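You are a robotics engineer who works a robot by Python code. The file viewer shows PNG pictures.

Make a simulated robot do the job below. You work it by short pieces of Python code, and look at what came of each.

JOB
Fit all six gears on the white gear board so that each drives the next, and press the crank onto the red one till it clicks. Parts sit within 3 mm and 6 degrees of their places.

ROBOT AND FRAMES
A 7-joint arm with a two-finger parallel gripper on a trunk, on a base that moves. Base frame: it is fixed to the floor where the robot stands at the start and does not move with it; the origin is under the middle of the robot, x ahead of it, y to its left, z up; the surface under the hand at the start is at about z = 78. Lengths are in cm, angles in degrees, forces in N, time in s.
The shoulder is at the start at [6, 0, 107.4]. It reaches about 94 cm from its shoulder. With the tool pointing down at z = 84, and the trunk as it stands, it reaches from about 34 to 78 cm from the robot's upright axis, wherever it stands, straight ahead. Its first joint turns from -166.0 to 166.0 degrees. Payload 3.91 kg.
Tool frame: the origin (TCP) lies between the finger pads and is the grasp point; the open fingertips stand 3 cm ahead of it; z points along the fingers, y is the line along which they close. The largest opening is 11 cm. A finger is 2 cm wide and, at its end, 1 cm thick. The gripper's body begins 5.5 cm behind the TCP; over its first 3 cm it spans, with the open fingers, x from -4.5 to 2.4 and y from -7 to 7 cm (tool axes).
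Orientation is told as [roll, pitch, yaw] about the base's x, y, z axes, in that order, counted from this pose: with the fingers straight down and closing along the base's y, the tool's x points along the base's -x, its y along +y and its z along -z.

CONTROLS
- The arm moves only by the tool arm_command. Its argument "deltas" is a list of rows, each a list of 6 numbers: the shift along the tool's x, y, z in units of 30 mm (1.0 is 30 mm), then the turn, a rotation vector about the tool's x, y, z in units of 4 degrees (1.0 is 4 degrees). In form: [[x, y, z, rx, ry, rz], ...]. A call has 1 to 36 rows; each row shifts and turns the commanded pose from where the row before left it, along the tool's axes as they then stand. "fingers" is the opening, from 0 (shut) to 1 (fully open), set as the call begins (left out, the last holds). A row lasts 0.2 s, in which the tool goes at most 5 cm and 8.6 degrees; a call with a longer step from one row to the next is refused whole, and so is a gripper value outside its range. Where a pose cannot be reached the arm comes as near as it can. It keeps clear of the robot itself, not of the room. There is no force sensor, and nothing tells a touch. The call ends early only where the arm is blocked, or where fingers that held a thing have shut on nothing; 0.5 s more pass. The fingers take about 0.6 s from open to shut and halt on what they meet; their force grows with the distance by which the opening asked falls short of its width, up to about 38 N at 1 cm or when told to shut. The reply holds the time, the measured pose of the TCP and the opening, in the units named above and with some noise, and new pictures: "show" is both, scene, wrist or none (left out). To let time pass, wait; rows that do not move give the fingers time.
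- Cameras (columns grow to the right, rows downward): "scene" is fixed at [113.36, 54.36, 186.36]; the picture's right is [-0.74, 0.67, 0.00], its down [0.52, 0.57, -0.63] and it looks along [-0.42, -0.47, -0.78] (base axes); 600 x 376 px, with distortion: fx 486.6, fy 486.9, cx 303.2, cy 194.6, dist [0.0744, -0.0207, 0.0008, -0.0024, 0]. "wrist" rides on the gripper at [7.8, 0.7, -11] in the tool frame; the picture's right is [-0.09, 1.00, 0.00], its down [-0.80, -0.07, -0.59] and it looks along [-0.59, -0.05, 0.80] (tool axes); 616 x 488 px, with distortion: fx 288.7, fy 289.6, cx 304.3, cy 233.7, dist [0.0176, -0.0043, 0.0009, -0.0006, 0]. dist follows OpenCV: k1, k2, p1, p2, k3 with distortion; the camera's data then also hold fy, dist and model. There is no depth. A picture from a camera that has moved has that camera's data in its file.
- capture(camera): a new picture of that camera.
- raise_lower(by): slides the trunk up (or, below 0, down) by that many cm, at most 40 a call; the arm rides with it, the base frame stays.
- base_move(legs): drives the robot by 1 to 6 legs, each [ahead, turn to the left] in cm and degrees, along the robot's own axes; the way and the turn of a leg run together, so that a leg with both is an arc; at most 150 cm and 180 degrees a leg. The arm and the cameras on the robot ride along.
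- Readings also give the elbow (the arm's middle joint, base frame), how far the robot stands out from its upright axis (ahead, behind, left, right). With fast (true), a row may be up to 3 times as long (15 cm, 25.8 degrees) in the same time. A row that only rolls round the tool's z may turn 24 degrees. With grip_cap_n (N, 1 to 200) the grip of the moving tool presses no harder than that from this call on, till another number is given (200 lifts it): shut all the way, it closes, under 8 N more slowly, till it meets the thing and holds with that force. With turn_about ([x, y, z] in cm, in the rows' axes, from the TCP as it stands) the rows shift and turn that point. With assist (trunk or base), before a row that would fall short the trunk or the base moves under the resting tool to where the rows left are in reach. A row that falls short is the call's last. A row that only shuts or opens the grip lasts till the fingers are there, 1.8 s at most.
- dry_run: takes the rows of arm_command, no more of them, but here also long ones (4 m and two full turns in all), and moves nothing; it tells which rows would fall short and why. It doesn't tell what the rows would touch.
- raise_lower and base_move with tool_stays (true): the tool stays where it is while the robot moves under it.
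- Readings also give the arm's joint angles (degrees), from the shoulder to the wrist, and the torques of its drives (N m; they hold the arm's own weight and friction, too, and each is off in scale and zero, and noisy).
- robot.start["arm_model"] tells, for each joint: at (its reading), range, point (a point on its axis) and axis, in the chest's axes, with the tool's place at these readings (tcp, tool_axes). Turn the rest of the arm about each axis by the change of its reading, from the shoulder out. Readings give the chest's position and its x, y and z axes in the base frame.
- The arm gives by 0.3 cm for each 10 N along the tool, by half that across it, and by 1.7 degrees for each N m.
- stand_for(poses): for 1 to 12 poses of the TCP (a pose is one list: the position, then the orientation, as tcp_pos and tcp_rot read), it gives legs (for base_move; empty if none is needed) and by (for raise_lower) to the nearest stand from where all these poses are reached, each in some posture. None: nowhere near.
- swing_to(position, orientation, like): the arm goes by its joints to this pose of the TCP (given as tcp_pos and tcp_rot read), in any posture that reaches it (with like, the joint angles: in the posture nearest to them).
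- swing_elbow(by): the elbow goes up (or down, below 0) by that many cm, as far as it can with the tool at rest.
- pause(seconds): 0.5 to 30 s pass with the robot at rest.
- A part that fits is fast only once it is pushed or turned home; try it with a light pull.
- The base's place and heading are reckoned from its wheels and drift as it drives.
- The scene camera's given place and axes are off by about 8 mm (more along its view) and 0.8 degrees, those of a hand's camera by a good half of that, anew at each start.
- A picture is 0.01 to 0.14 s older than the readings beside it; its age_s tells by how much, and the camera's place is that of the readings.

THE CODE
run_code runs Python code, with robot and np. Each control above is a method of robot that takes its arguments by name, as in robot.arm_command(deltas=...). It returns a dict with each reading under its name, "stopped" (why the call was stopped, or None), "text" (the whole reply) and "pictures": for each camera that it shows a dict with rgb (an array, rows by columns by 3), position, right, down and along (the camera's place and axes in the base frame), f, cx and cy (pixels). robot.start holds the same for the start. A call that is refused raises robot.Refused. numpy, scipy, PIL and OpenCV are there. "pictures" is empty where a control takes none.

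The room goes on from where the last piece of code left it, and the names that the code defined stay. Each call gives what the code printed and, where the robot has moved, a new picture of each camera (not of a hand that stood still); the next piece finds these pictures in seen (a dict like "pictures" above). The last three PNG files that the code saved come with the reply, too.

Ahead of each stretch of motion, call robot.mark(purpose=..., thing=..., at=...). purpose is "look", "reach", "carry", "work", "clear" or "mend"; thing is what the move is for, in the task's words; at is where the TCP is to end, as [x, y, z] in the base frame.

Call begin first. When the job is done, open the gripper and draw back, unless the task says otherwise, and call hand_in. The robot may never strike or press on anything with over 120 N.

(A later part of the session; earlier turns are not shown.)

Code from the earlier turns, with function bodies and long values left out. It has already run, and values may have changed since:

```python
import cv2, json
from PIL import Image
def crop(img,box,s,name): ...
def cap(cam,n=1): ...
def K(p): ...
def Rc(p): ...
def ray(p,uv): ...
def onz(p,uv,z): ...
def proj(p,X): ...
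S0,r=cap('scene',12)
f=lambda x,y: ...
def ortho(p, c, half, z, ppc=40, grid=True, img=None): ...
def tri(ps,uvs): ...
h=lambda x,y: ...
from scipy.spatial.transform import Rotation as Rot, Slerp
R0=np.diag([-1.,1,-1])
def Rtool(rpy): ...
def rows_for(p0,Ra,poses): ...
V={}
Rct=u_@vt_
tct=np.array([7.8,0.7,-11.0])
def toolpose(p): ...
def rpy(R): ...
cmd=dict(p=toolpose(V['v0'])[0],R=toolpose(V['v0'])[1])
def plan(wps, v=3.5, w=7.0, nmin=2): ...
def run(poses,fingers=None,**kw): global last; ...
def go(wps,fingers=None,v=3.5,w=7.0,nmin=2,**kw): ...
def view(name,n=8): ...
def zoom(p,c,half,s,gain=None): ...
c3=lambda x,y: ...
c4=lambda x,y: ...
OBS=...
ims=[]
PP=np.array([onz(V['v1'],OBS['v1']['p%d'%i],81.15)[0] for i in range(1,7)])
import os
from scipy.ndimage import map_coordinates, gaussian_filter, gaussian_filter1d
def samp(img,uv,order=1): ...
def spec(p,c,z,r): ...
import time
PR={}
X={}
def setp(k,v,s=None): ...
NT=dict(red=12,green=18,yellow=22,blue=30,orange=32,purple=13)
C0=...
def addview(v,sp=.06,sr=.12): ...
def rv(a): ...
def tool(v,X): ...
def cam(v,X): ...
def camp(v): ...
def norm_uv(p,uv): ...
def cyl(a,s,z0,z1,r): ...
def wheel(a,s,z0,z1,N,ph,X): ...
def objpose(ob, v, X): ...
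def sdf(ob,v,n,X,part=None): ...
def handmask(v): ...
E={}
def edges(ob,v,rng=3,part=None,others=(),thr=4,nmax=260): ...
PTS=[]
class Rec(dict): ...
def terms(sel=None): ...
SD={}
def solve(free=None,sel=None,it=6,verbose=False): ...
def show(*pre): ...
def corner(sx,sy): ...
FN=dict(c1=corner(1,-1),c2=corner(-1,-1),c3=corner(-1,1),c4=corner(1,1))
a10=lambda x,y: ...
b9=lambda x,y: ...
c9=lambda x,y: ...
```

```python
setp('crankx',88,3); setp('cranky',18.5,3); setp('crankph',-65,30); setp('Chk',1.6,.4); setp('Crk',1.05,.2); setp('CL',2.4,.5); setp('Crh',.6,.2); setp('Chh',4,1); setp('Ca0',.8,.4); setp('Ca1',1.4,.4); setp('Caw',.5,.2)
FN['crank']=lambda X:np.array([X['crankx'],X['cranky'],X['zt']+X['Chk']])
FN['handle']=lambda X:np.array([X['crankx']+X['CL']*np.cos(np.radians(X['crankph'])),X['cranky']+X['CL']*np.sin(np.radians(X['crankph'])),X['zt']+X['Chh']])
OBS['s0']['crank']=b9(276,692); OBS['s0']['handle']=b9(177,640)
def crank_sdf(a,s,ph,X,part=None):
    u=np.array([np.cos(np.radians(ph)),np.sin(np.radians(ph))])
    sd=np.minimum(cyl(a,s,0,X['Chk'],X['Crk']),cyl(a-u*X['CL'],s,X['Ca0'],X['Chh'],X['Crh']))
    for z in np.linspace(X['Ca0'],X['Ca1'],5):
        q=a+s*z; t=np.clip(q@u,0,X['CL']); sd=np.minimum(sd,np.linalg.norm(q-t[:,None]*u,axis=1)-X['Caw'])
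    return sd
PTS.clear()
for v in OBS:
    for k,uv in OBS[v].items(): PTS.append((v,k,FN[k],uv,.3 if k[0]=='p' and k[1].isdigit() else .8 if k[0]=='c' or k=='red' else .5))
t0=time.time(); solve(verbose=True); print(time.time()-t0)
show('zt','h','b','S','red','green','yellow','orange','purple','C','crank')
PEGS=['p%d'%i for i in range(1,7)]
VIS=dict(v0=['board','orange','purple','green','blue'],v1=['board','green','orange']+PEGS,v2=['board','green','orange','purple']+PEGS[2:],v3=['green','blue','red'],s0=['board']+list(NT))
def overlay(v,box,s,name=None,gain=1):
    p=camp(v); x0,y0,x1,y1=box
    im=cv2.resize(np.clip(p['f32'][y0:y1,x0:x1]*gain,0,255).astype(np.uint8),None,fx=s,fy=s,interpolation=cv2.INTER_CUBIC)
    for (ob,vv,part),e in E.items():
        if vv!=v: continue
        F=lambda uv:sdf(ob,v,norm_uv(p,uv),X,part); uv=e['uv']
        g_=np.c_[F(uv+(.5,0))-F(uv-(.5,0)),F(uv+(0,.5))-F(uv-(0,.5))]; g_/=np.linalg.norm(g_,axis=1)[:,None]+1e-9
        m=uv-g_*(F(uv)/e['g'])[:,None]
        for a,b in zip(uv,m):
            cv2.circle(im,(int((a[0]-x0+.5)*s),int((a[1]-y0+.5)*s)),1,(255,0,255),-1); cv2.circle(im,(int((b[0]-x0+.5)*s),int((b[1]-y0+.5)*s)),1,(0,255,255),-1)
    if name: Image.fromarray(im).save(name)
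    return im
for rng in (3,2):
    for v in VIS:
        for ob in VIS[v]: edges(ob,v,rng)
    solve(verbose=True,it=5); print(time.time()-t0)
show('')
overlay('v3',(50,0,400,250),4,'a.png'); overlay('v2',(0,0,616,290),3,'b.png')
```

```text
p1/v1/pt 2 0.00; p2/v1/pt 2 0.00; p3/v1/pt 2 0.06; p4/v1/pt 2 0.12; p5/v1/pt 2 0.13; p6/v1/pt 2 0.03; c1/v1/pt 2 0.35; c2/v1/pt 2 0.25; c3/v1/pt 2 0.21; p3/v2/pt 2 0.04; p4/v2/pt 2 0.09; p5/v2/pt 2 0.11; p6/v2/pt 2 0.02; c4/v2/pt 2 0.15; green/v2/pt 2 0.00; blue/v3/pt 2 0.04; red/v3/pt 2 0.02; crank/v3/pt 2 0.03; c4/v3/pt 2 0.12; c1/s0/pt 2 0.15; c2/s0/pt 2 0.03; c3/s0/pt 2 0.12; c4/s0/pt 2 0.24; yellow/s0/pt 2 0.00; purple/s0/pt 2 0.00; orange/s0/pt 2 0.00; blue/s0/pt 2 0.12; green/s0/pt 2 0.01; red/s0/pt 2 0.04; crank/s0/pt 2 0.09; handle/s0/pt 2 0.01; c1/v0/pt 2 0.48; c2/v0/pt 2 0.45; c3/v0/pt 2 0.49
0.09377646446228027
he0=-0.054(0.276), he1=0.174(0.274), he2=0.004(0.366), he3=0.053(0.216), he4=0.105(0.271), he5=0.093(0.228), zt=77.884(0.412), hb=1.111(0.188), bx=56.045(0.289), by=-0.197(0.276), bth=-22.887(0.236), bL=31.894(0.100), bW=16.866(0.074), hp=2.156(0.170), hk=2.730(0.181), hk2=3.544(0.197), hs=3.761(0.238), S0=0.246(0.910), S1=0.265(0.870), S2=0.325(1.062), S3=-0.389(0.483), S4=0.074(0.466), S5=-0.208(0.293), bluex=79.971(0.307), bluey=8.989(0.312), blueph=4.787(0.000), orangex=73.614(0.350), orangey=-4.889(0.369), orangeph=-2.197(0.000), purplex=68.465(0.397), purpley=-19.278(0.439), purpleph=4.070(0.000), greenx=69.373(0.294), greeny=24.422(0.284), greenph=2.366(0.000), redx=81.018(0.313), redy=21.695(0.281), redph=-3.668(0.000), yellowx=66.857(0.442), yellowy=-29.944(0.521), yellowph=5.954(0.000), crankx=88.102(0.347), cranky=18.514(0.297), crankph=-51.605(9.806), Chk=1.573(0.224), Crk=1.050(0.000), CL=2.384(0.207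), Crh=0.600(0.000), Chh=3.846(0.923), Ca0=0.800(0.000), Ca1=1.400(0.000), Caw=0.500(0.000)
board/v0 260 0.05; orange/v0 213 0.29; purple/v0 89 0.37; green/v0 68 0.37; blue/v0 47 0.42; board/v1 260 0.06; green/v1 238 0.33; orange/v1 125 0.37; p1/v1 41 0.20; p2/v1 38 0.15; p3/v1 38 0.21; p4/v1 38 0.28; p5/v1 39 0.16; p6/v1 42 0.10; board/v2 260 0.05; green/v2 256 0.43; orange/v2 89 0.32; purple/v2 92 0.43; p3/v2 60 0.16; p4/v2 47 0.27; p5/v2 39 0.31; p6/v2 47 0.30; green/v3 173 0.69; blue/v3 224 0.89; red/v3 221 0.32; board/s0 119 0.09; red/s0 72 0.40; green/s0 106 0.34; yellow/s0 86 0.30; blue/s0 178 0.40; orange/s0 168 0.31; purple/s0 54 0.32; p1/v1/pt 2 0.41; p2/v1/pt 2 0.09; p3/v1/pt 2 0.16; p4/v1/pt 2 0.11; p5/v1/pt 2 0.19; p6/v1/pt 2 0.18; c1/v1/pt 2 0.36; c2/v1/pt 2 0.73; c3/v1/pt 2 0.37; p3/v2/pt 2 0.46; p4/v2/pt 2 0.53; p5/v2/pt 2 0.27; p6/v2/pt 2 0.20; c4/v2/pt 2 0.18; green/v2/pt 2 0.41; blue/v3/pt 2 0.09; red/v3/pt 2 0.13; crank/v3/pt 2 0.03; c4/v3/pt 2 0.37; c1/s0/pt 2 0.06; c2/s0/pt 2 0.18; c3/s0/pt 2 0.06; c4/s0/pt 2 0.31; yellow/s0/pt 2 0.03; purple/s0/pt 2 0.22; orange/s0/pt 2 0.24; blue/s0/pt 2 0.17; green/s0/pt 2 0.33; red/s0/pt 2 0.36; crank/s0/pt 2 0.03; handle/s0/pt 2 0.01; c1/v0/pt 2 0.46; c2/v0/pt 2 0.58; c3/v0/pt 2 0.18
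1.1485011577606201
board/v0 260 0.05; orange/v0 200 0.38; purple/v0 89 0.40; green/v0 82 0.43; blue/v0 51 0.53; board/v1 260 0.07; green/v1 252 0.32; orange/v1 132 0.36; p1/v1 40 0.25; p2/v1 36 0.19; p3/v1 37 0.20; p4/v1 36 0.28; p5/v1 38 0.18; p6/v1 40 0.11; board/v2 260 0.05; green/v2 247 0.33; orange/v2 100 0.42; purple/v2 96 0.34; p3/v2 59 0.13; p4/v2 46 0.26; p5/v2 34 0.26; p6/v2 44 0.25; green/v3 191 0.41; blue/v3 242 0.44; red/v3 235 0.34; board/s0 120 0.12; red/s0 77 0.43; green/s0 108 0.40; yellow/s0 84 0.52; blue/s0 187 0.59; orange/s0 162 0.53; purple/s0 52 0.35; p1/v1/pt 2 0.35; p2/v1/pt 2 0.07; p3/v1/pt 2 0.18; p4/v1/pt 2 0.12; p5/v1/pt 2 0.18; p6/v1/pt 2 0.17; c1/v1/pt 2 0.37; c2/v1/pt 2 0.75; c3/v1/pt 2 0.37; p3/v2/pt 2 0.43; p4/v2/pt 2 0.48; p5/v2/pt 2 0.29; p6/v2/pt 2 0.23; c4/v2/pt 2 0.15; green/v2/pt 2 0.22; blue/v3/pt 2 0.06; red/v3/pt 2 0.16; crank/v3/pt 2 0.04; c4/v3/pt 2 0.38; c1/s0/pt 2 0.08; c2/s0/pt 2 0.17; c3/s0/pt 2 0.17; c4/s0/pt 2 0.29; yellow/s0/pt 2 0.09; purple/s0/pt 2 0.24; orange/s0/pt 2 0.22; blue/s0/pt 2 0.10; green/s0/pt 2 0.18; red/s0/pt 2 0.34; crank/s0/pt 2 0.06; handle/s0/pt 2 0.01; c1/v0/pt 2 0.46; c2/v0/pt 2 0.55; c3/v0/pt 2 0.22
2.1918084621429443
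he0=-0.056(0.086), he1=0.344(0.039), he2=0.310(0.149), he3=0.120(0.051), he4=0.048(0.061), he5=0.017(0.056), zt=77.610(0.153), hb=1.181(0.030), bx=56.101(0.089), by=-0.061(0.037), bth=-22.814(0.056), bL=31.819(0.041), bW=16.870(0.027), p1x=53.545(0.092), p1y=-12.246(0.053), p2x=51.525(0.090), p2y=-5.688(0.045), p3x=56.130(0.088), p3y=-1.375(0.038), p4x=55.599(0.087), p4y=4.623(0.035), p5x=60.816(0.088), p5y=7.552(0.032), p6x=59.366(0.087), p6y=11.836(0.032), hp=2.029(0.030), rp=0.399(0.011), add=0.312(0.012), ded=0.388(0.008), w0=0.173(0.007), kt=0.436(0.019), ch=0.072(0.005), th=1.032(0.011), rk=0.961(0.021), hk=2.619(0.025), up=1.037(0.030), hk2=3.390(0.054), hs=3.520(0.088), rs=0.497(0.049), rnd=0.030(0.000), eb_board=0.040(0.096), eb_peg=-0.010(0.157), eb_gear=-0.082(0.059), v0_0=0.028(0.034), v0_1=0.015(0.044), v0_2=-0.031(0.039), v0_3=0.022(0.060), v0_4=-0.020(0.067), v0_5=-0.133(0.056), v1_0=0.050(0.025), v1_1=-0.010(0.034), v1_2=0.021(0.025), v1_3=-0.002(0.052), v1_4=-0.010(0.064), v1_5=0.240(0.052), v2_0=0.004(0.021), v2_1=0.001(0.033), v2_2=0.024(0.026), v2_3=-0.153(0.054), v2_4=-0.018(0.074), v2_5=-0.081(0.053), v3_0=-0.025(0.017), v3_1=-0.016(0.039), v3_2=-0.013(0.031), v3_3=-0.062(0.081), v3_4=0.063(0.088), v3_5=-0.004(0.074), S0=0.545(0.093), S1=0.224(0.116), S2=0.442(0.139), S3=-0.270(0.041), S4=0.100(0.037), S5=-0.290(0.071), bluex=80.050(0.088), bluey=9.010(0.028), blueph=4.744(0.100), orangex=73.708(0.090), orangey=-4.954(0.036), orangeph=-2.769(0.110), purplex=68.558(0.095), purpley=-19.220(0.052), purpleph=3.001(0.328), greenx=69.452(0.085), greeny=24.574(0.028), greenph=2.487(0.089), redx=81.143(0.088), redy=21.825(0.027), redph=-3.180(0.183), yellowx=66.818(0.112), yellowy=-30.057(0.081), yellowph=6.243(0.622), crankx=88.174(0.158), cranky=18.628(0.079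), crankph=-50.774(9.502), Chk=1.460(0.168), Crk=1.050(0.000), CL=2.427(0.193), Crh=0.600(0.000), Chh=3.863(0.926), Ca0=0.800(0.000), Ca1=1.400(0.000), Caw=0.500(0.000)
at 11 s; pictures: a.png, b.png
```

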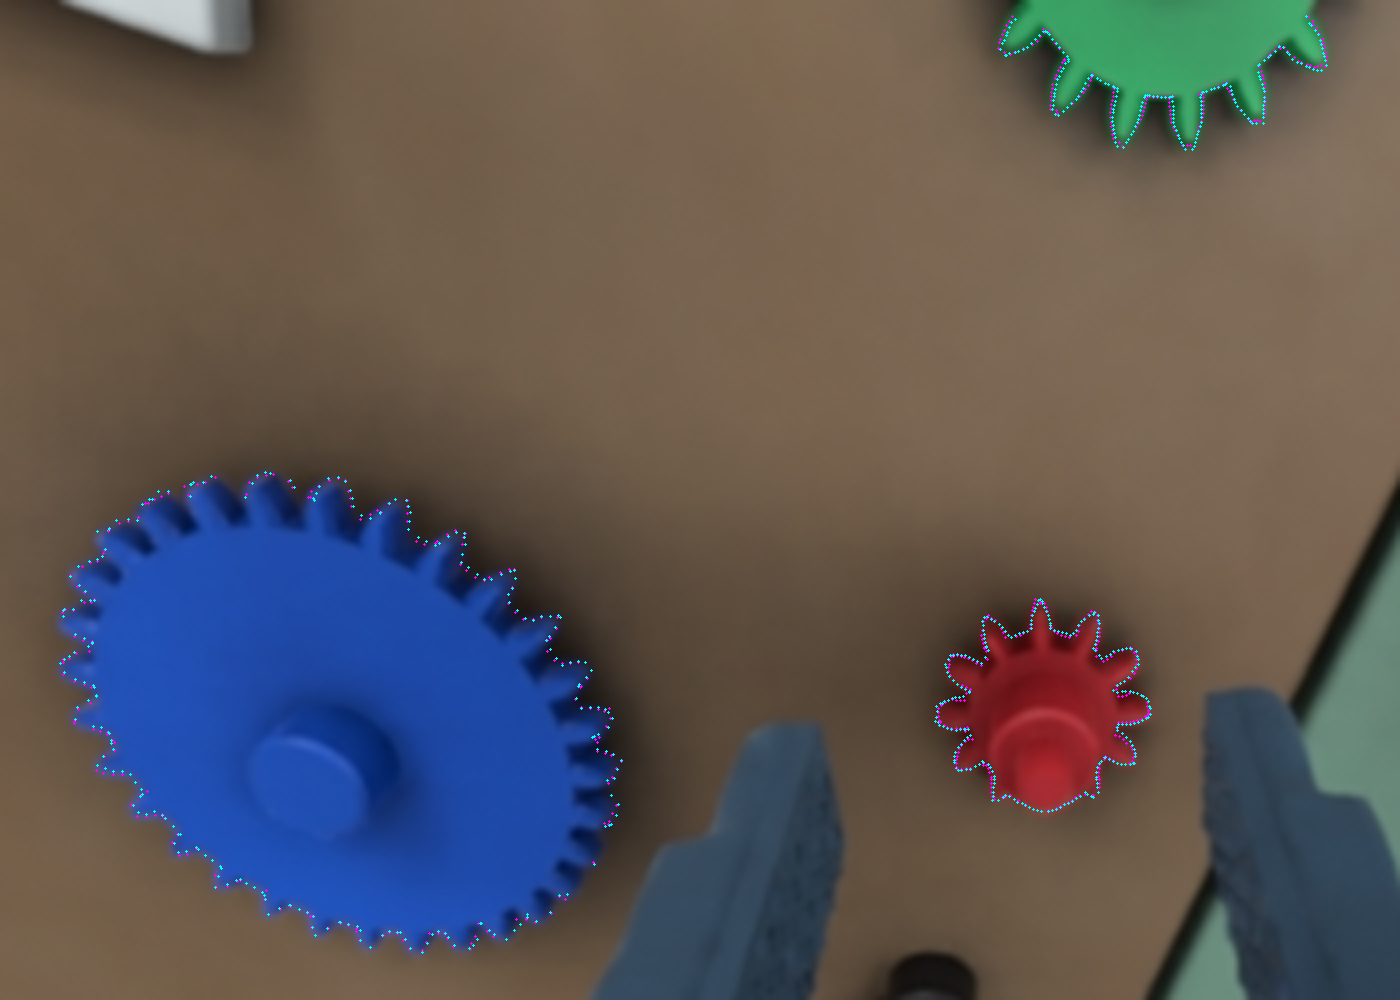

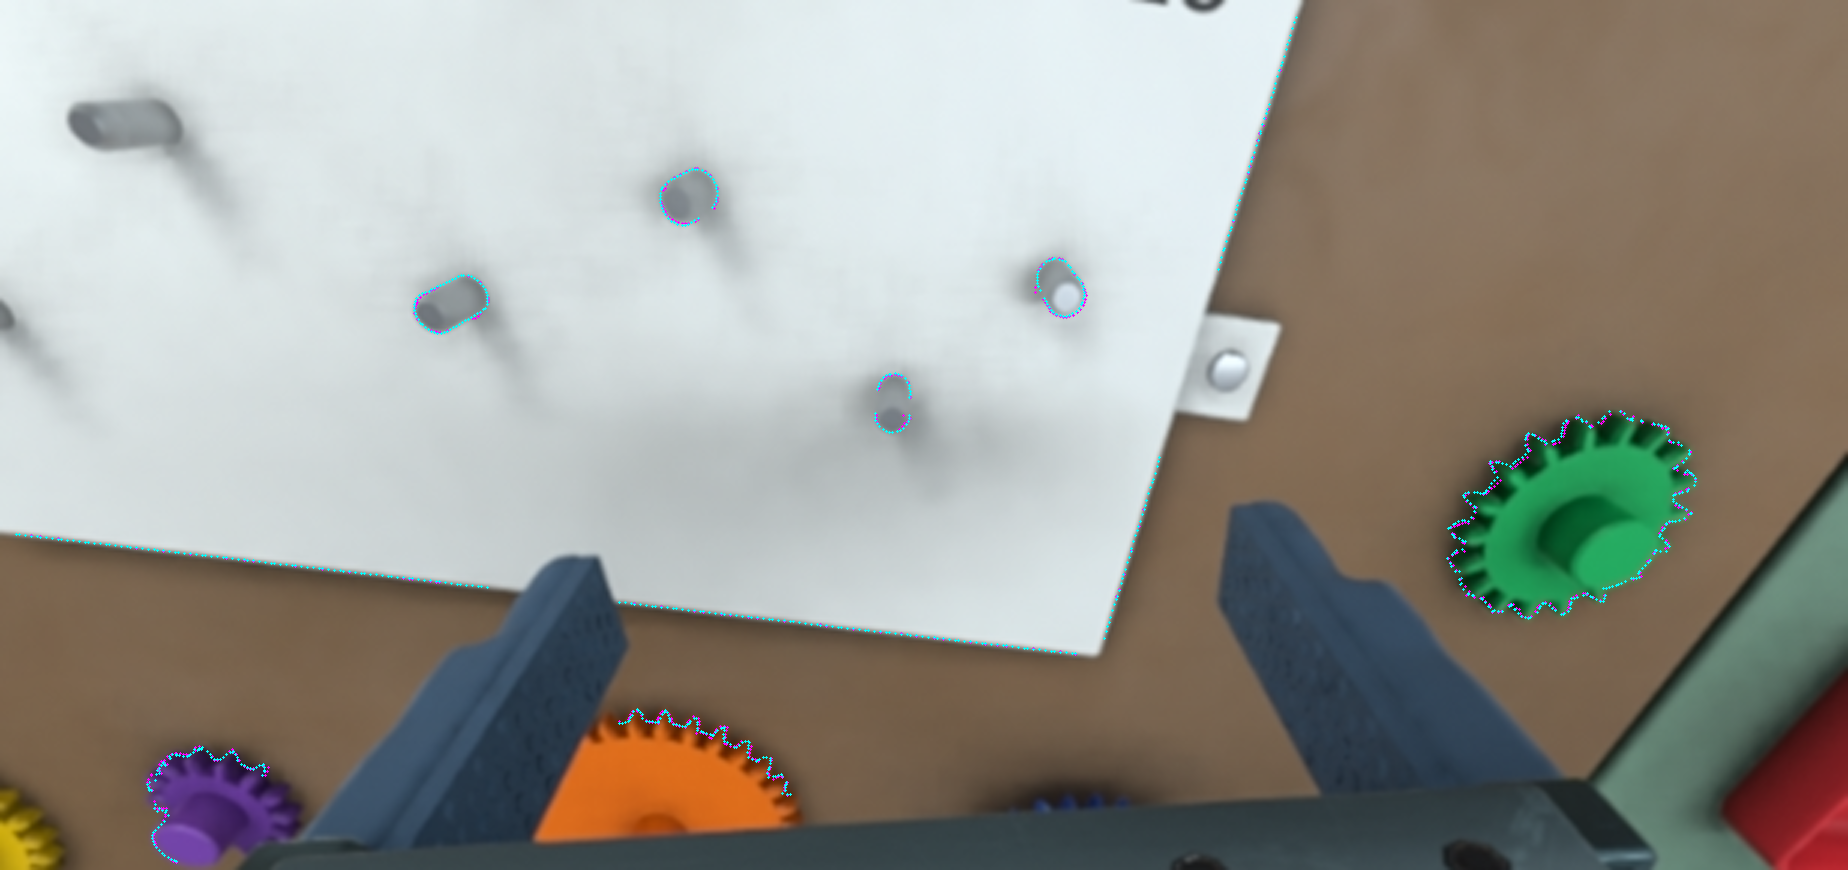

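```python
setp('fw',.95,.15); setp('fz',3.0,.04); setp('fo',0,.05)
FOBS={'v1':{(1,-1):c3(417,556),(-1,-1):c3(448,642),(1,1):c3(1050,506),(-1,1):c3(1038,602)},'v3':{(1,-1):c4(778,725),(-1,-1):c4(804,843),(1,1):c4(1166,693),(-1,1):c4(1162,815)}}
def ftip(v,sx,sy):
    def fn(X):
        t,R=tool(v,X); return t+R@np.array([sx*X['fw'],sy*(V[v]['grip']/2+X['fo']),X['fz']])
    return fn
ims=[]
for v in FOBS:
    for (sx,sy),uv in FOBS[v].items():
        PTS.append((v,'fing',ftip(v,sx,sy),uv,.7)); print(v,sx,sy,np.round(uv,1),proj(camp(v),ftip(v,sx,sy)(X)).round(1))
solve(it=5); show('he','f','zt','red','hb')
for v in FOBS:
    for sy in(-1,1):
        c=(np.array(FOBS[v][(1,sy)])+FOBS[v][(-1,sy)])/2
        im,(x0,y0,s)=zoom(V[v],c,30,10,1.5)
        for sx in(-1,1):
            for u,col in((FOBS[v][(sx,sy)],(255,0,0)),(proj(camp(v),ftip(v,sx,sy)(X))[0],(0,255,0))): cv2.circle(im,(int((u[0]-x0+.5)*s),int((u[1]-y0+.5)*s)),3,col,-1)
        ims.append(im)
Image.fromarray(np.vstack([np.hstack(ims[:2]),np.hstack(ims[2:])])).save('a.png')
pp=lambda:np.array([[X['p%dx'%i],X['p%dy'%i]] for i in range(1,7)])
print(np.linalg.norm(np.diff(pp(),axis=0),axis=1))
```

```text
v1 1 -1 [198.7 185. ] [[193.5 191.4]]
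v1 -1 -1 [209.  213.7] [[204.1 221.1]]
v1 1 1 [409.7 168.3] [[403.9 174.6]]
v1 -1 1 [405.7 200.3] [[399.9 206.6]]
v3 1 -1 [254.1 180.9] [[250. 187.]]
v3 -1 -1 [260.6 210.4] [[256.7 217.2]]
v3 1 1 [351.1 172.9] [[344.3 179.5]]
v3 -1 1 [350.1 203.4] [[344.5 210.7]]
he0=-0.189(0.049), he1=0.131(0.018), he2=-0.087(0.093), he3=0.354(0.042), he4=-0.035(0.059), he5=0.025(0.063), zt=78.027(0.101), hb=1.151(0.029), redx=81.365(0.054), redy=21.677(0.023), redph=-2.954(0.184), fw=0.934(0.016), fz=3.004(0.039), fo=0.089(0.027)
[6.87707251 6.32352174 6.03557267 5.99709023 4.53304149]
at 11 s; pictures: a.png
```

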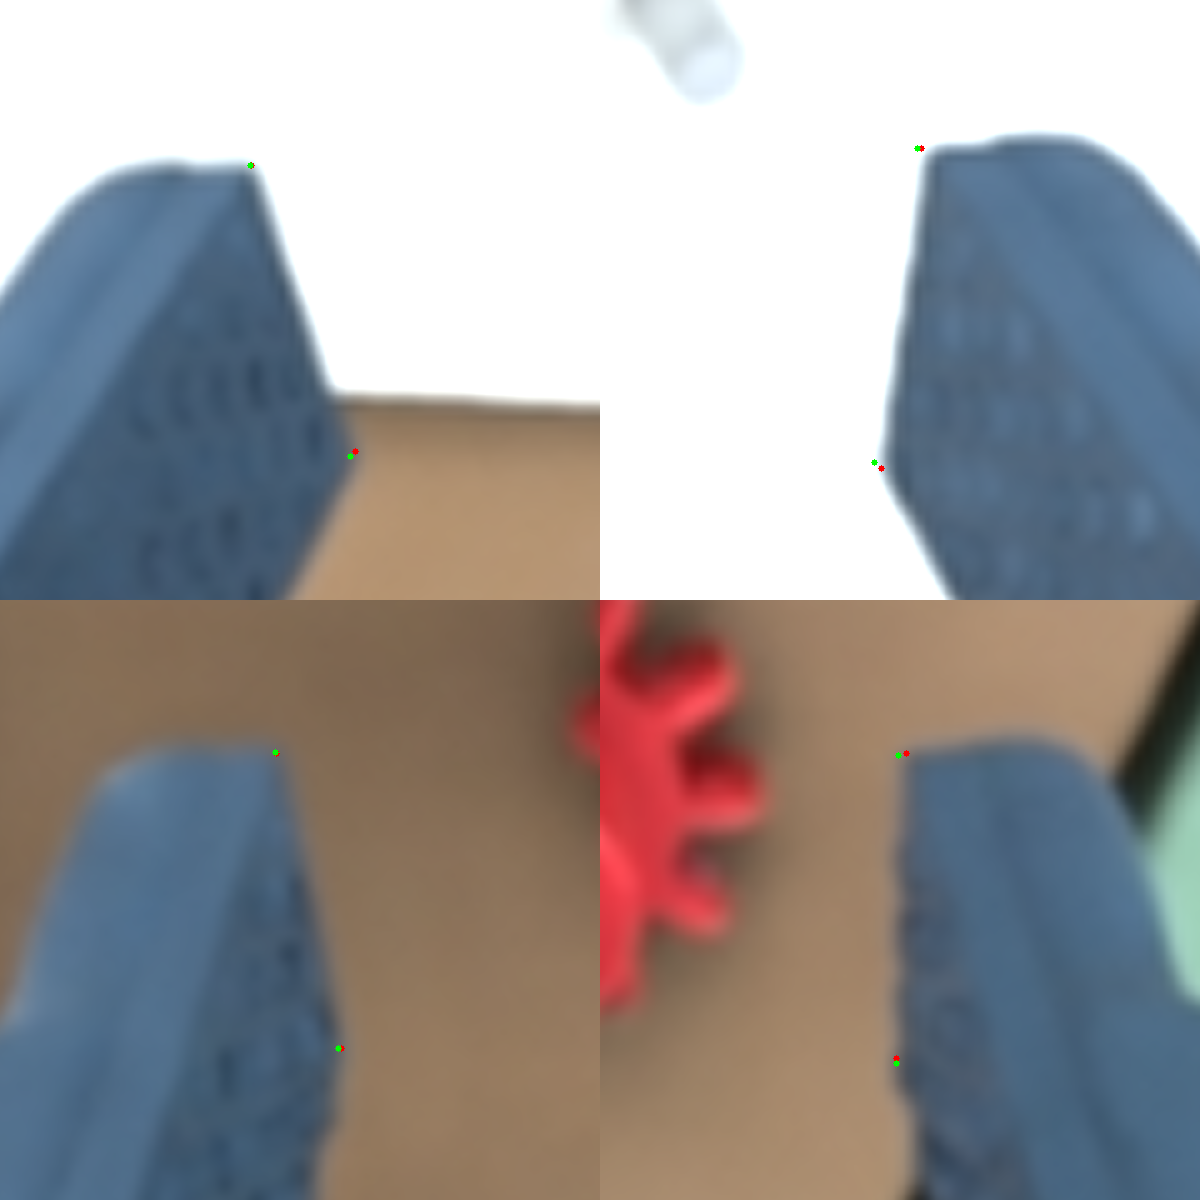

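```python
def sync(v):
    t,R=tool(v,X); print(v,'est',t.round(3),rpy(R).round(2),'- cmd',(t-cmd['p']).round(3),(rpy(R)-rpy(cmd['R'])).round(2)); cmd['p'],cmd['R']=t.copy(),R.copy()
for v in ['v1','v2','v3']:
    t,R=tool(v,X); print(v,(t-V[v]['cmd'][0]).round(3),(rpy(R)-rpy(V[v]['cmd'][1])).round(2))
sync('v3')
gp=np.array([X['redx'],X['redy'],X['zt']+4.35])
robot.mark(purpose='reach',thing='red gear',at=gp.round(2).tolist())
go([(gp+[-.2,0,2.8],[0,0,0]),(gp,[0,0,0])],fingers=0.36,v=2)
def look(v,obs,rngs=(4,2),it=4,others=(),**kw):
    view(v); addview(v,**kw); refit(v,obs,rngs,it,others)
def refit(v,obs,rngs=(4,2),it=4,others=()):
    VIS[v]=obs
    for rng in rngs:
        for ob in obs: edges(ob,v,rng,others=[o for o in list(obs)+list(others) if o[-1] in '#@'])
        solve(free=lambda k:k.startswith(v+'_') or '#' in k or '@' in k,sel=lambda ob,vv:vv==v or ob[-1] in '#@',it=it)
    solve(it=3)
    print('; '.join('%s %d %.2f'%(nm[0],len(fn(X)),np.median(np.abs(fn(X)))) for nm,fn,_,_ in terms(lambda ob,vv:vv==v)))
look('v4',['red','blue']); sync('v4'); show('red','zt','he','hs')
overlay('v4',(0,0,420,280),3,'a.png')
```

```text
v1 [-0.093  0.032  0.019] [0.37 0.1  0.11]
v2 [0.043 0.045 0.097] [ 0.2  -0.04 -0.26]
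v3 [ 0.059 -0.106  0.157] [ 0.11 -0.11 -0.38]
v3 est [79.059 21.394 88.157] [ 0.11 -0.11 -0.38] - cmd [ 0.059 -0.106  0.157] [ 0.11 -0.11 -0.38]
t 12.4 stop None cmd [81.37 21.68 82.38] [0. 0. 0.] cam [81.34 21.58 82.17] [ 0.17 -0.16  0.2 ] read [81.26, 21.7, 82.38] [0.2, -0.2, 0.1] grip 3.96 
   q [-18.7, 51.4, -16.4, 93.6, 21.2, 37.8, -9.2] tau [0.02, -22.86, -1.85, -5.37, 0.08, -0.08, 0.02] trunk [-51.9, 9.1]
red 247 0.30; blue 255 0.28
v4 est [81.328 21.759 82.378] [ 0.12 -0.3   0.11] - cmd [-0.037  0.082  0.001] [ 0.12 -0.3   0.11]
he0=-0.148(0.046), he1=0.145(0.017), he2=-0.121(0.086), he3=0.363(0.036), he4=-0.112(0.054), he5=0.047(0.052), zt=78.102(0.091), hs=3.563(0.066), redx=81.349(0.048), redy=21.670(0.014), redph=-3.199(0.125)
at 12 s; pictures: scene, wrist, a.png
```

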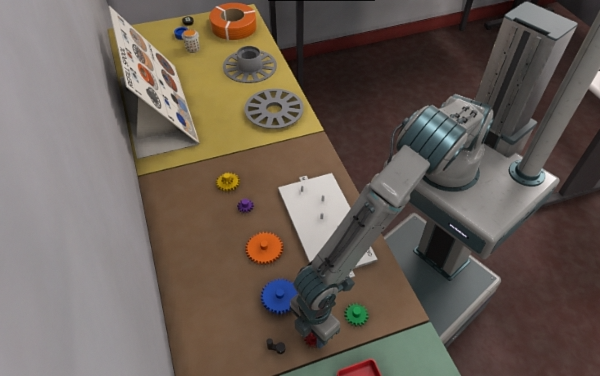

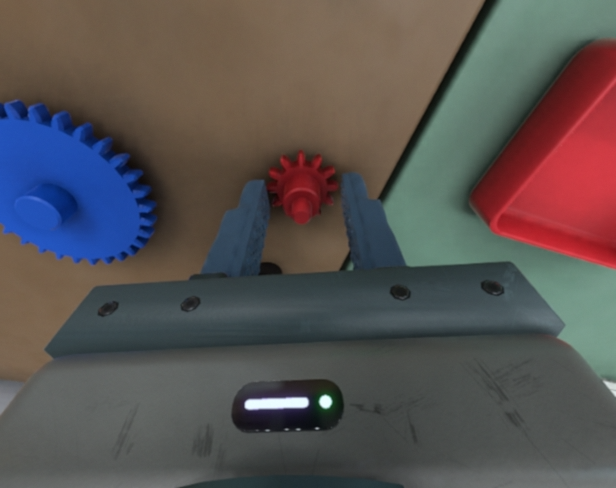

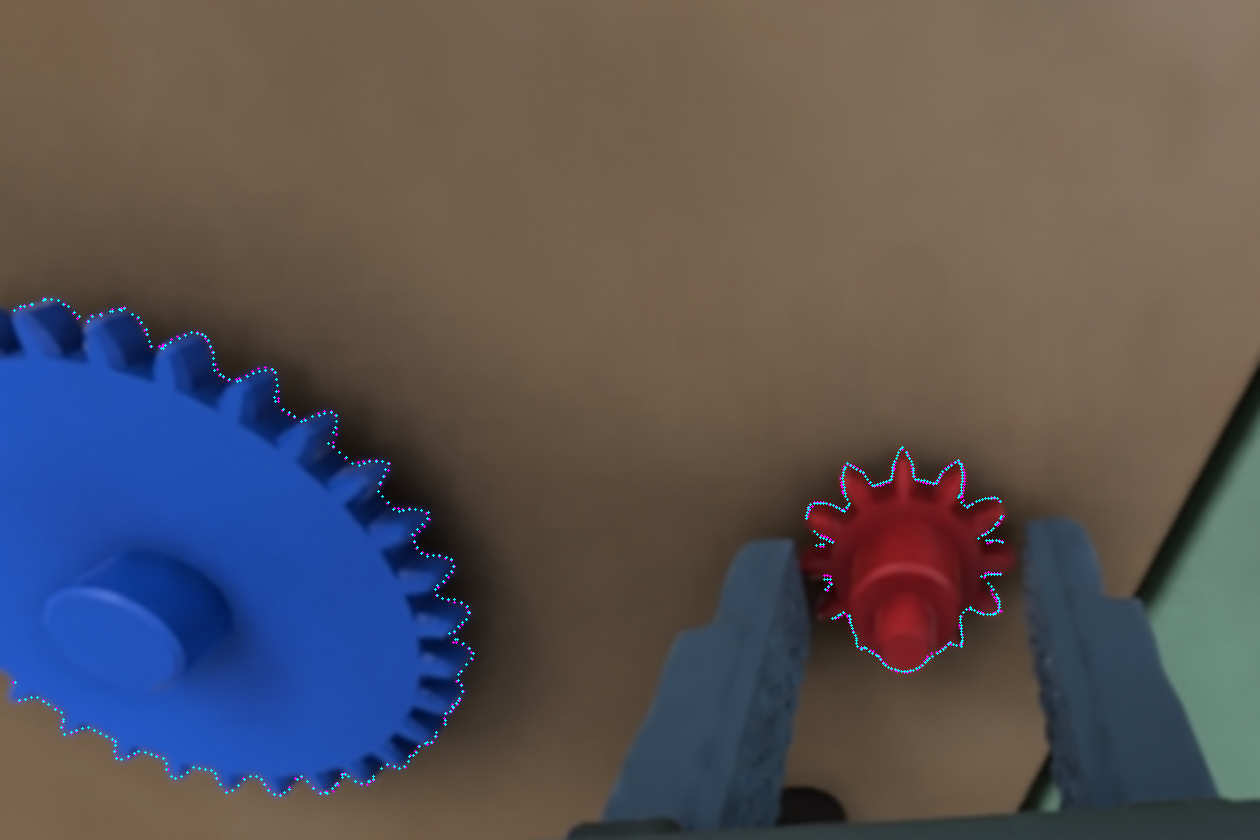

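```python
def grip(f,n=1,**kw): return run([(cmd['p'].copy(),cmd['R'].copy())]*n,fingers=f,**kw)
def inhand(g,v,name=None,src=None):
    name=name or g+'#'; src=src or g
    t,R=tool(v,X); c,_=objpose(src,v,X); l=R.T@(c-t); e=rpy(R)
    setp(name+'x',l[0],.1); setp(name+'y',0,.04); setp(name+'z',l[2],.04); setp(name+'a',0,.4); setp(name+'b',-e[1],.7); setp(name+'ph',X[src+'ph']-e[2],5)
    if src+'ph2' in X: setp(name+'ph2',X[src+'ph2']-e[2],5)
    print('in hand',l.round(3))
def peg(k): return np.array([X[k+'x'],X[k+'y'],X['zt']+X['hb']])
def tcp_for(ob,pos,e):
    return np.array(pos)-Rtool(e)@np.array([X[ob+'x'],X[ob+'y'],X[ob+'z']])
r=grip(0)
inhand('red','v4')
assert 1.4<r['grip_width']<2.3
e=[0,0,-25]; hv=tcp_for('red#',peg('p6')+[0,0,2.7],e)
robot.mark(purpose='carry',thing='red gear',at=tcp_for('red#',peg('p6'),e).round(2).tolist())
go([(cmd['p']+[-.3,0,3.5],[0,0,0]),((cmd['p']+hv)/2+[0,0,4],[0,0,-12]),(hv+[1,.5,1.2],e),(hv,e)])
look('v5',['board','p5','p4','p3','red#','green']); sync('v5'); show('red#','zt','he','p6')
overlay('v5',(60,0,560,280),3,'a.png')
```

```text
t 12.9 stop None cmd [81.33 21.76 82.38] [ 0.12 -0.3   0.11] cam [81.26 21.68 82.33] [-0.17  0.2   0.22] read [81.26, 21.71, 82.36] [-0.2, 0.2, 0.2] grip 1.88 
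   q [-19.0, 51.7, -16.7, 93.3, 20.9, 38.4, -8.7] tau [-0.31, -23.03, -2.08, -5.74, -0.04, -0.07, 0.05] trunk [-51.9, 9.1]
in hand [ 2.000e-03 -9.800e-02  4.276e+00]
t 15.7 stop None cmd [59.52 11.65 86.21] [  0.   0. -25.] cam [59.61 11.61 86.21] [ -0.51   0.28 -24.78] read [59.64, 11.47, 86.32] [-0.5, 0.3, -24.8] grip 1.88 
   q [-12.2, 28.4, -19.6, 137.5, 29.6, 18.1, -9.1] tau [-0.63, -14.39, -1.34, -3.58, -0.05, -0.03, 0.1] trunk [-51.9, 9.1]
board 156 0.05; p4 58 0.22; p3 58 0.15; red# 114 0.15; green 257 0.28
v5 est [59.579 11.51  86.395] [ -0.35   0.2  -24.83] - cmd [ 0.063 -0.136  0.19 ] [-0.35  0.2   0.17]
he0=-0.132(0.033), he1=0.138(0.016), he2=-0.129(0.061), he3=0.350(0.036), he4=-0.156(0.054), he5=0.058(0.056), zt=78.139(0.064), p6x=59.521(0.037), p6y=11.651(0.021), red#x=-0.073(0.026), red#y=0.027(0.019), red#z=4.281(0.037), red#a=-0.112(0.308), red#b=0.188(0.468), red#ph=-3.771(0.469)
at 16 s; pictures: scene, wrist, a.png
```

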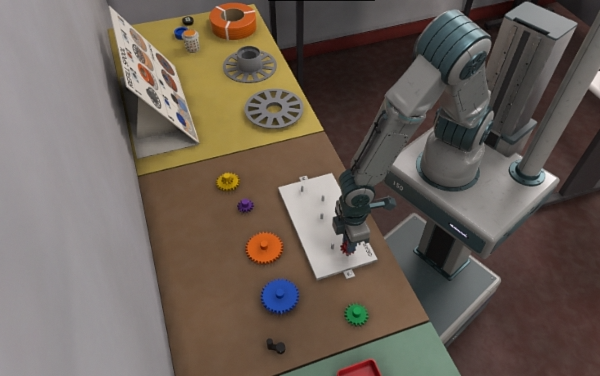

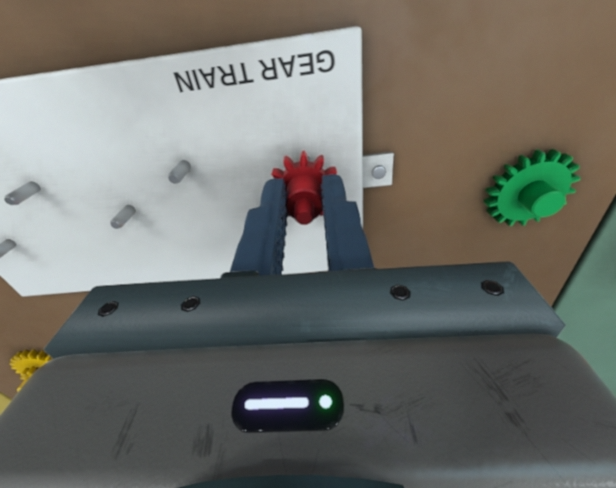

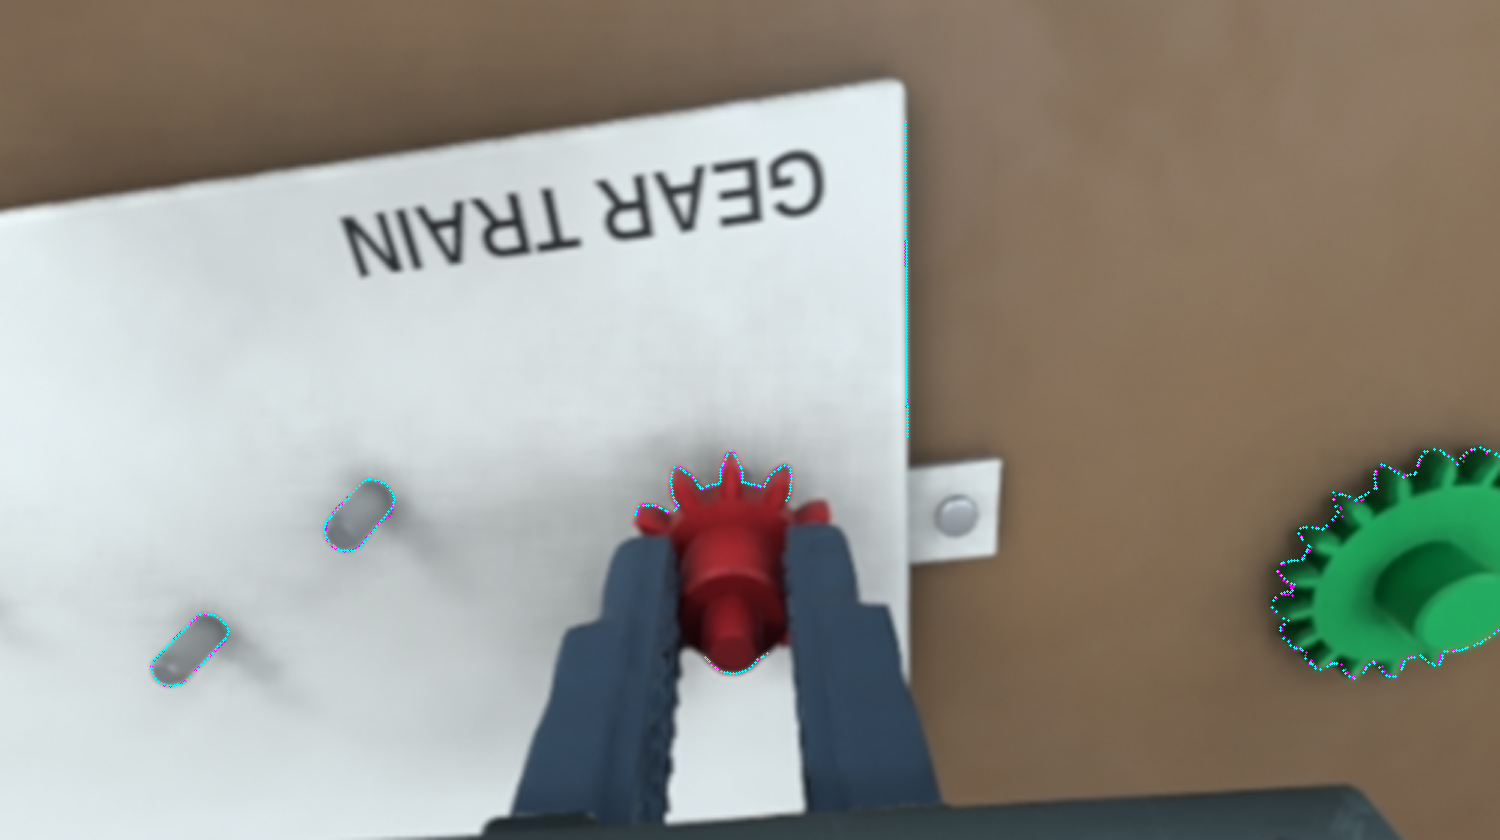

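```python
refit('v5',['board','p2','p4','p3','red#','green']); sync('v5')
def where(ob,v,k):
    c,Ro=objpose(ob,v,X); print(ob,'rel peg',(c-peg(k)).round(3),'tilt',Rot.from_matrix(Ro).as_euler('xyz',degrees=True).round(2))
where('red#','v5','p6')
def again(ob,new):
    for k,s in dict(x=.1,y=.04,z=.15,a=1,b=2,ph=4,ph2=4).items():
        if ob+k in X: setp(new+k,X[ob+k],s)
T=lambda h:tcp_for('red#',peg('p6')+[0,0,h],e)
run([(T(h),Rtool(e)) for h in (2.5,2.2,1.9,1.5)])
again('red#','red1#')
look('v6',['board','p2','p4','p3','red1#','green']); sync('v6'); show('red#','red1#'); where('red1#','v6','p6')
overlay('v6',(0,0,616,280),2,'a.png')
```

```text
board 157 0.04; p4 58 0.18; p3 58 0.13; red# 114 0.15; green 254 0.29; p2 78 0.11
v5 est [59.578 11.502 86.398] [ -0.35   0.11 -24.85] - cmd [-0.001 -0.008  0.003] [-0.   -0.09 -0.01]
red# rel peg [ 0.108 -0.16   2.858] tilt [ -0.44   0.36 -24.85]
t 16.8 stop None cmd [59.45 11.64 85.04] [  0.   0. -25.] cam [59.48 11.58 84.86] [ -0.07   0.15 -24.78] read [59.39, 11.6, 84.83] [-0.1, 0.1, -24.8] grip 1.88 
   q [-9.1, 30.2, -16.1, 138.0, 31.8, 15.2, -11.3] tau [-0.39, -15.32, -0.2, -3.33, 0.13, 0.17, 0.05] trunk [-51.9, 9.1]
board 150 0.03; p2 44 0.08; p4 62 0.09; p3 63 0.08; red1# 114 0.15; green 221 0.23
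v6 est [59.47  11.672 85.051] [ -0.15   0.07 -24.85] - cmd [0.019 0.03  0.011] [-0.15  0.07  0.15]
red#x=-0.069(0.022), red#y=0.030(0.018), red#z=4.274(0.036), red#a=-0.103(0.304), red#b=0.320(0.457), red#ph=-3.733(0.453), red1#x=-0.080(0.032), red1#y=0.024(0.020), red1#z=4.292(0.080), red1#a=-0.263(0.420), red1#b=0.320(0.657), red1#ph=-3.884(0.507)
red1# rel peg [1.000e-03 1.600e-02 1.514e+00] tilt [ -0.41   0.39 -24.86]
at 17 s; pictures: scene, wrist, a.png
```

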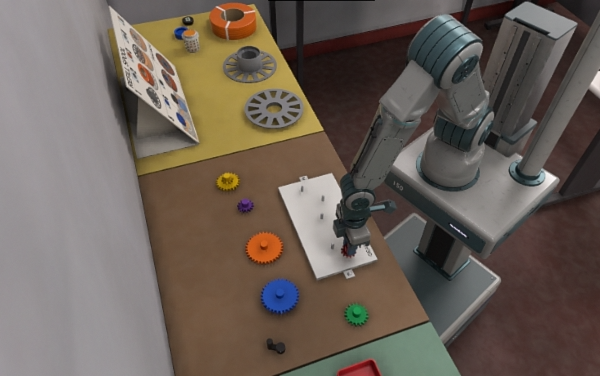

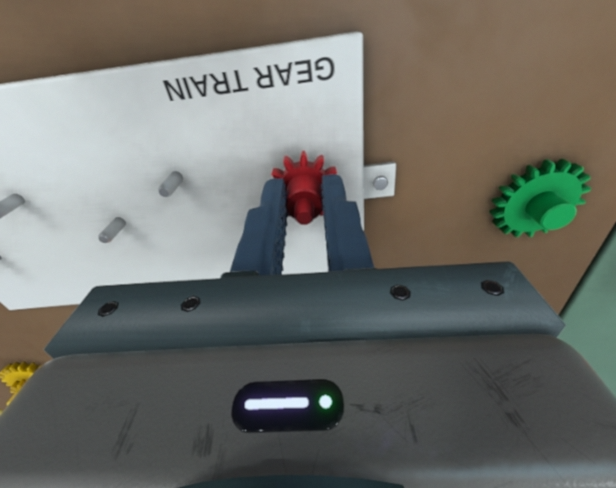

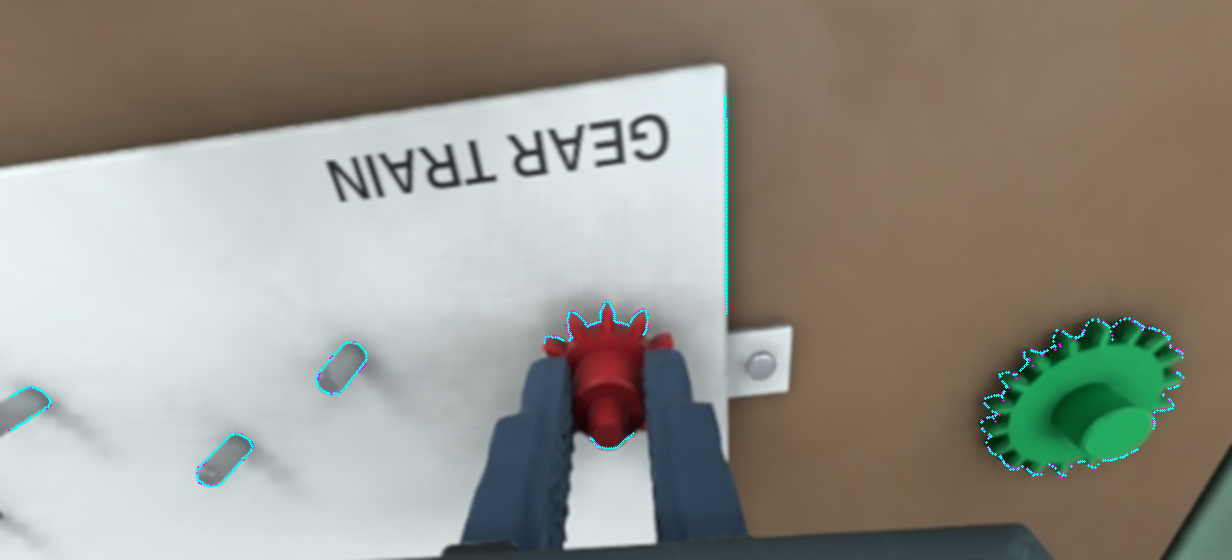

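```python
T=lambda h:tcp_for('red1#',peg('p6')+[0,0,h],e)
run([(T(h),Rtool(e)) for h in (0.9,0.3,-0.03)])
again('red1#','red2#')
look('v7',['board','p4','p3','red2#','green']); sync('v7'); show('red2#'); where('red2#','v7','p6')
```

```text
t 17.7 stop None cmd [59.46 11.65 83.51] [  0.   0. -25.] cam [59.4  11.6  83.35] [  0.15   0.09 -25.24] read [59.27, 11.65, 83.47] [0.1, -0.1, -25.3] grip 1.88 
   q [-5.9, 32.4, -12.6, 137.8, 33.8, 12.3, -12.9] tau [-1.44, -14.59, 0.4, -3.39, 0.23, -0.03, 0.06] trunk [-51.9, 9.1]
board 157 0.05; p4 69 0.13; p3 69 0.10; red2# 116 0.17; green 188 0.34
v7 est [59.461 11.647 83.544] [  0.05   0.06 -25.35] - cmd [ 0.001 -0.002  0.038] [ 0.05  0.06 -0.35]
red2#x=-0.062(0.032), red2#y=0.023(0.020), red2#z=4.274(0.076), red2#a=-0.256(0.425), red2#b=0.277(0.637), red2#ph=-4.028(0.516)
red2# rel peg [0.003 0.006 0.029] tilt [ -0.2    0.33 -25.35]
at 18 s; pictures: scene, wrist
```

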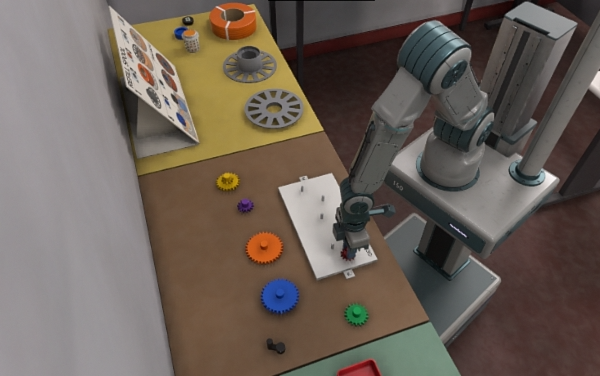

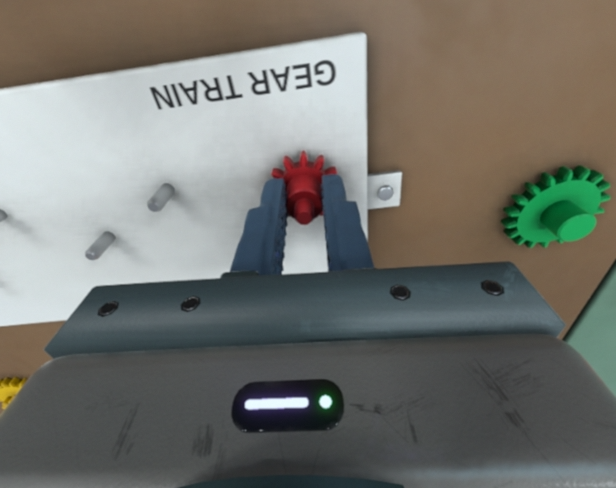

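```python
def placed(g,ob,v,k,name=None):
    name=name or g+'@'; c,Ro=objpose(ob,v,X); yaw=Rot.from_matrix(Ro).as_euler('xyz',degrees=True)[2]
    setp(name+'x',X[k+'x'],.05); setp(name+'y',X[k+'y'],.05); setp(name+'z',0,.1); setp(name+'ph',X[ob+'ph']+yaw,5)
    if ob+'ph2' in X: setp(name+'ph2',X[ob+'ph2']+yaw,5)
placed('red','red2#','v7','p6')
robot.mark(purpose='clear',thing='red gear',at=(cmd['p']+[0,0,4]).round(2).tolist())
grip(0.34)
gp=np.array([X['greenx'],X['greeny'],X['zt']+4.35]); eg=[0,0,-15]
robot.mark(purpose='reach',thing='green gear',at=gp.round(2).tolist())
go([(cmd['p']+[0,0,3.3],e),((cmd['p']+gp)/2+[0,0,5],[0,0,-20]),(gp+[0,0,2.6],eg),(gp,eg)],v=3)
look('v8',['green']); sync('v8'); t,R=tool('v8',X); print(R.T@(objpose('green','v8',X)[0]-t))
overlay('v8',(100,50,500,280),3,'a.png')
```

```text
t 18.4 stop None cmd [59.46 11.65 83.54] [  0.05   0.06 -25.35] cam [59.52 11.68 83.28] [ 2.000e-02 -5.000e-02 -2.526e+01] read [59.43, 11.8, 83.3] [0.1, 0.0, -25.2] grip 3.7 
   q [-6.0, 32.6, -12.5, 137.7, 33.8, 12.2, -12.9] tau [0.11, -16.07, -0.48, -2.41, 0.12, -0.1, 0.04] trunk [-51.9, 9.1]
t 21.1 stop None cmd [69.63 24.37 82.51] [  0.   0. -15.] cam [69.67 24.35 82.27] [ 2.300e-01  1.000e-02 -1.457e+01] read [69.7, 24.45, 82.33] [0.1, -0.1, -14.6] grip 3.7 
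   q [-26.9, 41.9, -17.5, 117.4, 29.1, 24.6, 1.3] tau [-0.13, -20.04, -1.47, -4.06, 0.09, -0.1, 0.02] trunk [-51.9, 9.1]
green 260 0.26
v8 est [69.725 24.365 82.411] [  0.16  -0.11 -14.59] - cmd [ 0.091 -0.002 -0.102] [ 0.16 -0.11  0.41]
[ 0.07578026 -0.0183628   4.27882414]
at 21 s; pictures: scene, wrist, a.png
```

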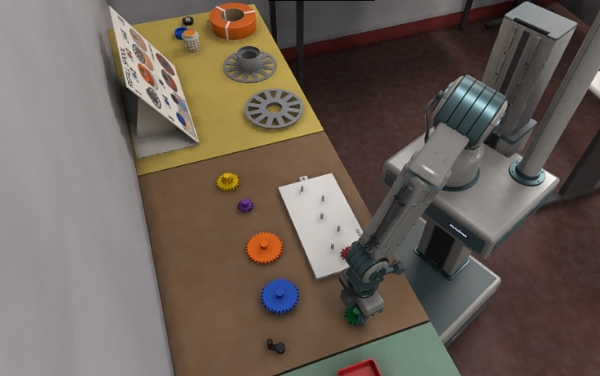

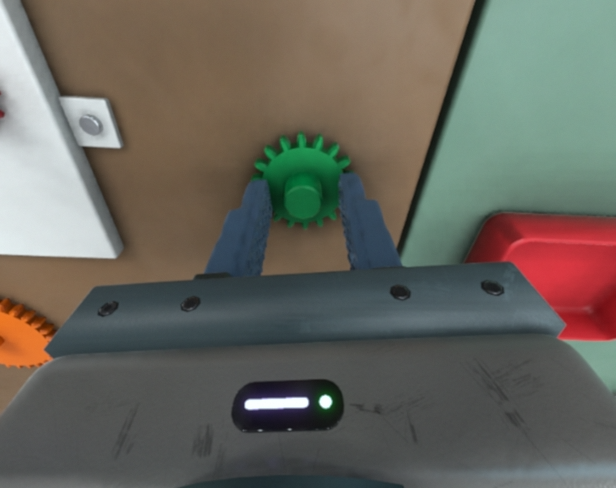

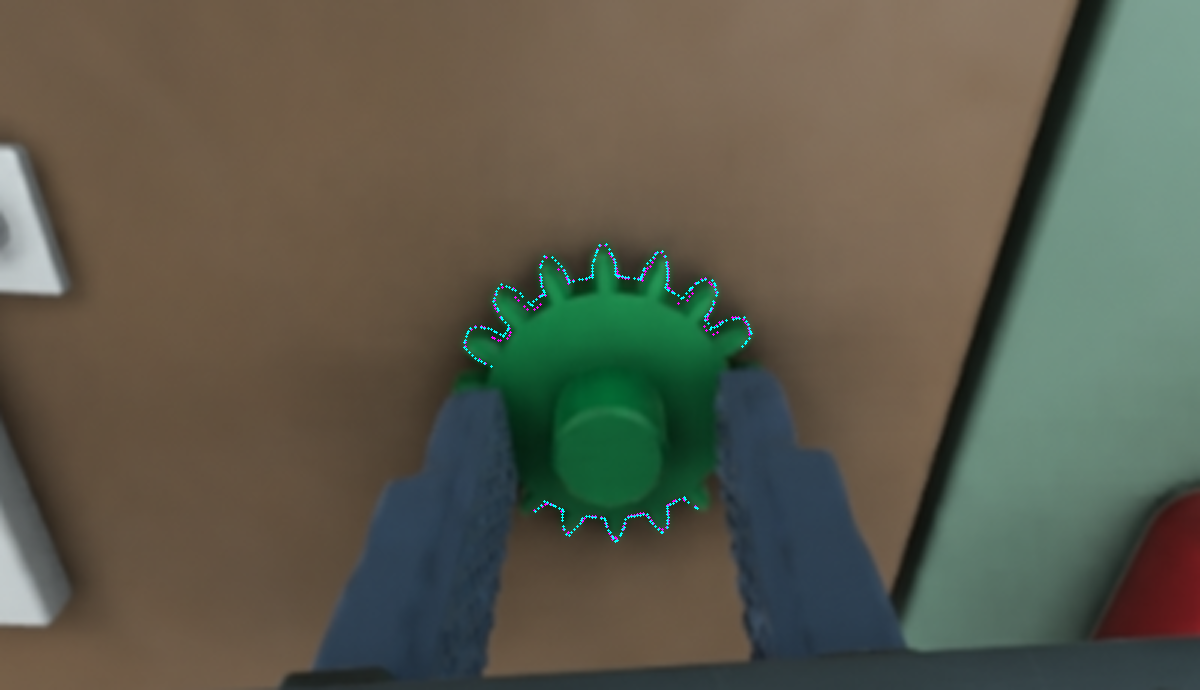

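```python
def mesh_phase(ka,Na,pha,kb,Nb):
    d=peg(kb)-peg(ka); th=np.degrees(np.arctan2(d[1],d[0])); al=(th-pha)*Na/360
    return th+180-(0.5-al)*360/Nb
def wrap(a,p): return (a+p/2)%p-p/2
def near(a,p,ref): return ref+wrap(a-ref,p)
r=grip(0); inhand('green','v8'); assert 1.4<r['grip_width']<2.3
yaw=near(mesh_phase('p6',12,X['red@ph'],'p5',18)-X['green#ph'],20,-35); print(yaw)
e=[0,0,yaw]; hv=tcp_for('green#',peg('p5')+[0,0,2.8],e)
robot.mark(purpose='carry',thing='green gear',at=tcp_for('green#',peg('p5'),e).round(2).tolist())
go([(cmd['p']+[0,-.3,3.5],eg),((cmd['p']+hv)/2+[1,-1,4.2],[0,0,(yaw-15)/2]),(hv+[.4,0,1.5],e),(hv,e)],v=3)
look('v9',['board','p4','p3','p2','green#','red@']); sync('v9'); show('green#','red@'); where('green#','v9','p5'); print(objpose('red@','v9',X)[0]-peg('p6'))
overlay('v9',(0,0,500,280),3,'a.png')
```

```text
t 21.6 stop None cmd [69.72 24.37 82.41] [  0.16  -0.11 -14.59] cam [69.62 24.47 82.33] [  0.16  -0.06 -14.59] read [69.56, 24.37, 82.45] [0.1, -0.1, -14.6] grip 1.87 
   q [-27.1, 41.8, -17.6, 117.5, 29.0, 24.7, 1.4] tau [-0.64, -19.31, -1.77, -4.27, 0.0, 0.03, 0.08] trunk [-51.9, 9.1]
in hand [ 0.076 -0.018  4.279]
-26.252345304060512
t 24.3 stop None cmd [61.06  7.31 86.3 ] [  0.     0.   -26.25] cam [60.81  7.25 86.33] [ 1.00e-02 -2.00e-02 -2.63e+01] read [60.84, 7.44, 86.28] [0.0, 0.0, -26.3] grip 1.87 
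   q [-6.6, 29.7, -21.1, 134.6, 31.4, 20.1, -15.7] tau [0.4, -15.24, -1.17, -3.71, 0.0, -0.11, 0.02] trunk [-51.9, 9.1]
board 260 0.06; p4 51 0.13; p3 58 0.09; p2 81 0.09; green# 249 0.31; red@ 260 0.21
v9 est [60.842  7.39  86.378] [  0.14   0.07 -26.4 ] - cmd [-0.216  0.077  0.079] [ 0.14  0.07 -0.15]
red@x=59.522(0.024), red@y=11.689(0.016), red@z=-0.050(0.051), red@ph=-28.905(0.135), green#x=0.008(0.021), green#y=0.045(0.012), green#z=4.339(0.032), green#a=0.209(0.322), green#b=0.663(0.387), green#ph=16.260(0.143)
green# rel peg [-0.076  0.091  2.698] tilt [  0.35   0.74 -26.4 ]
[ 0.03803761  0.04488354 -0.04999081]
at 24 s; pictures: scene, wrist, a.png
```

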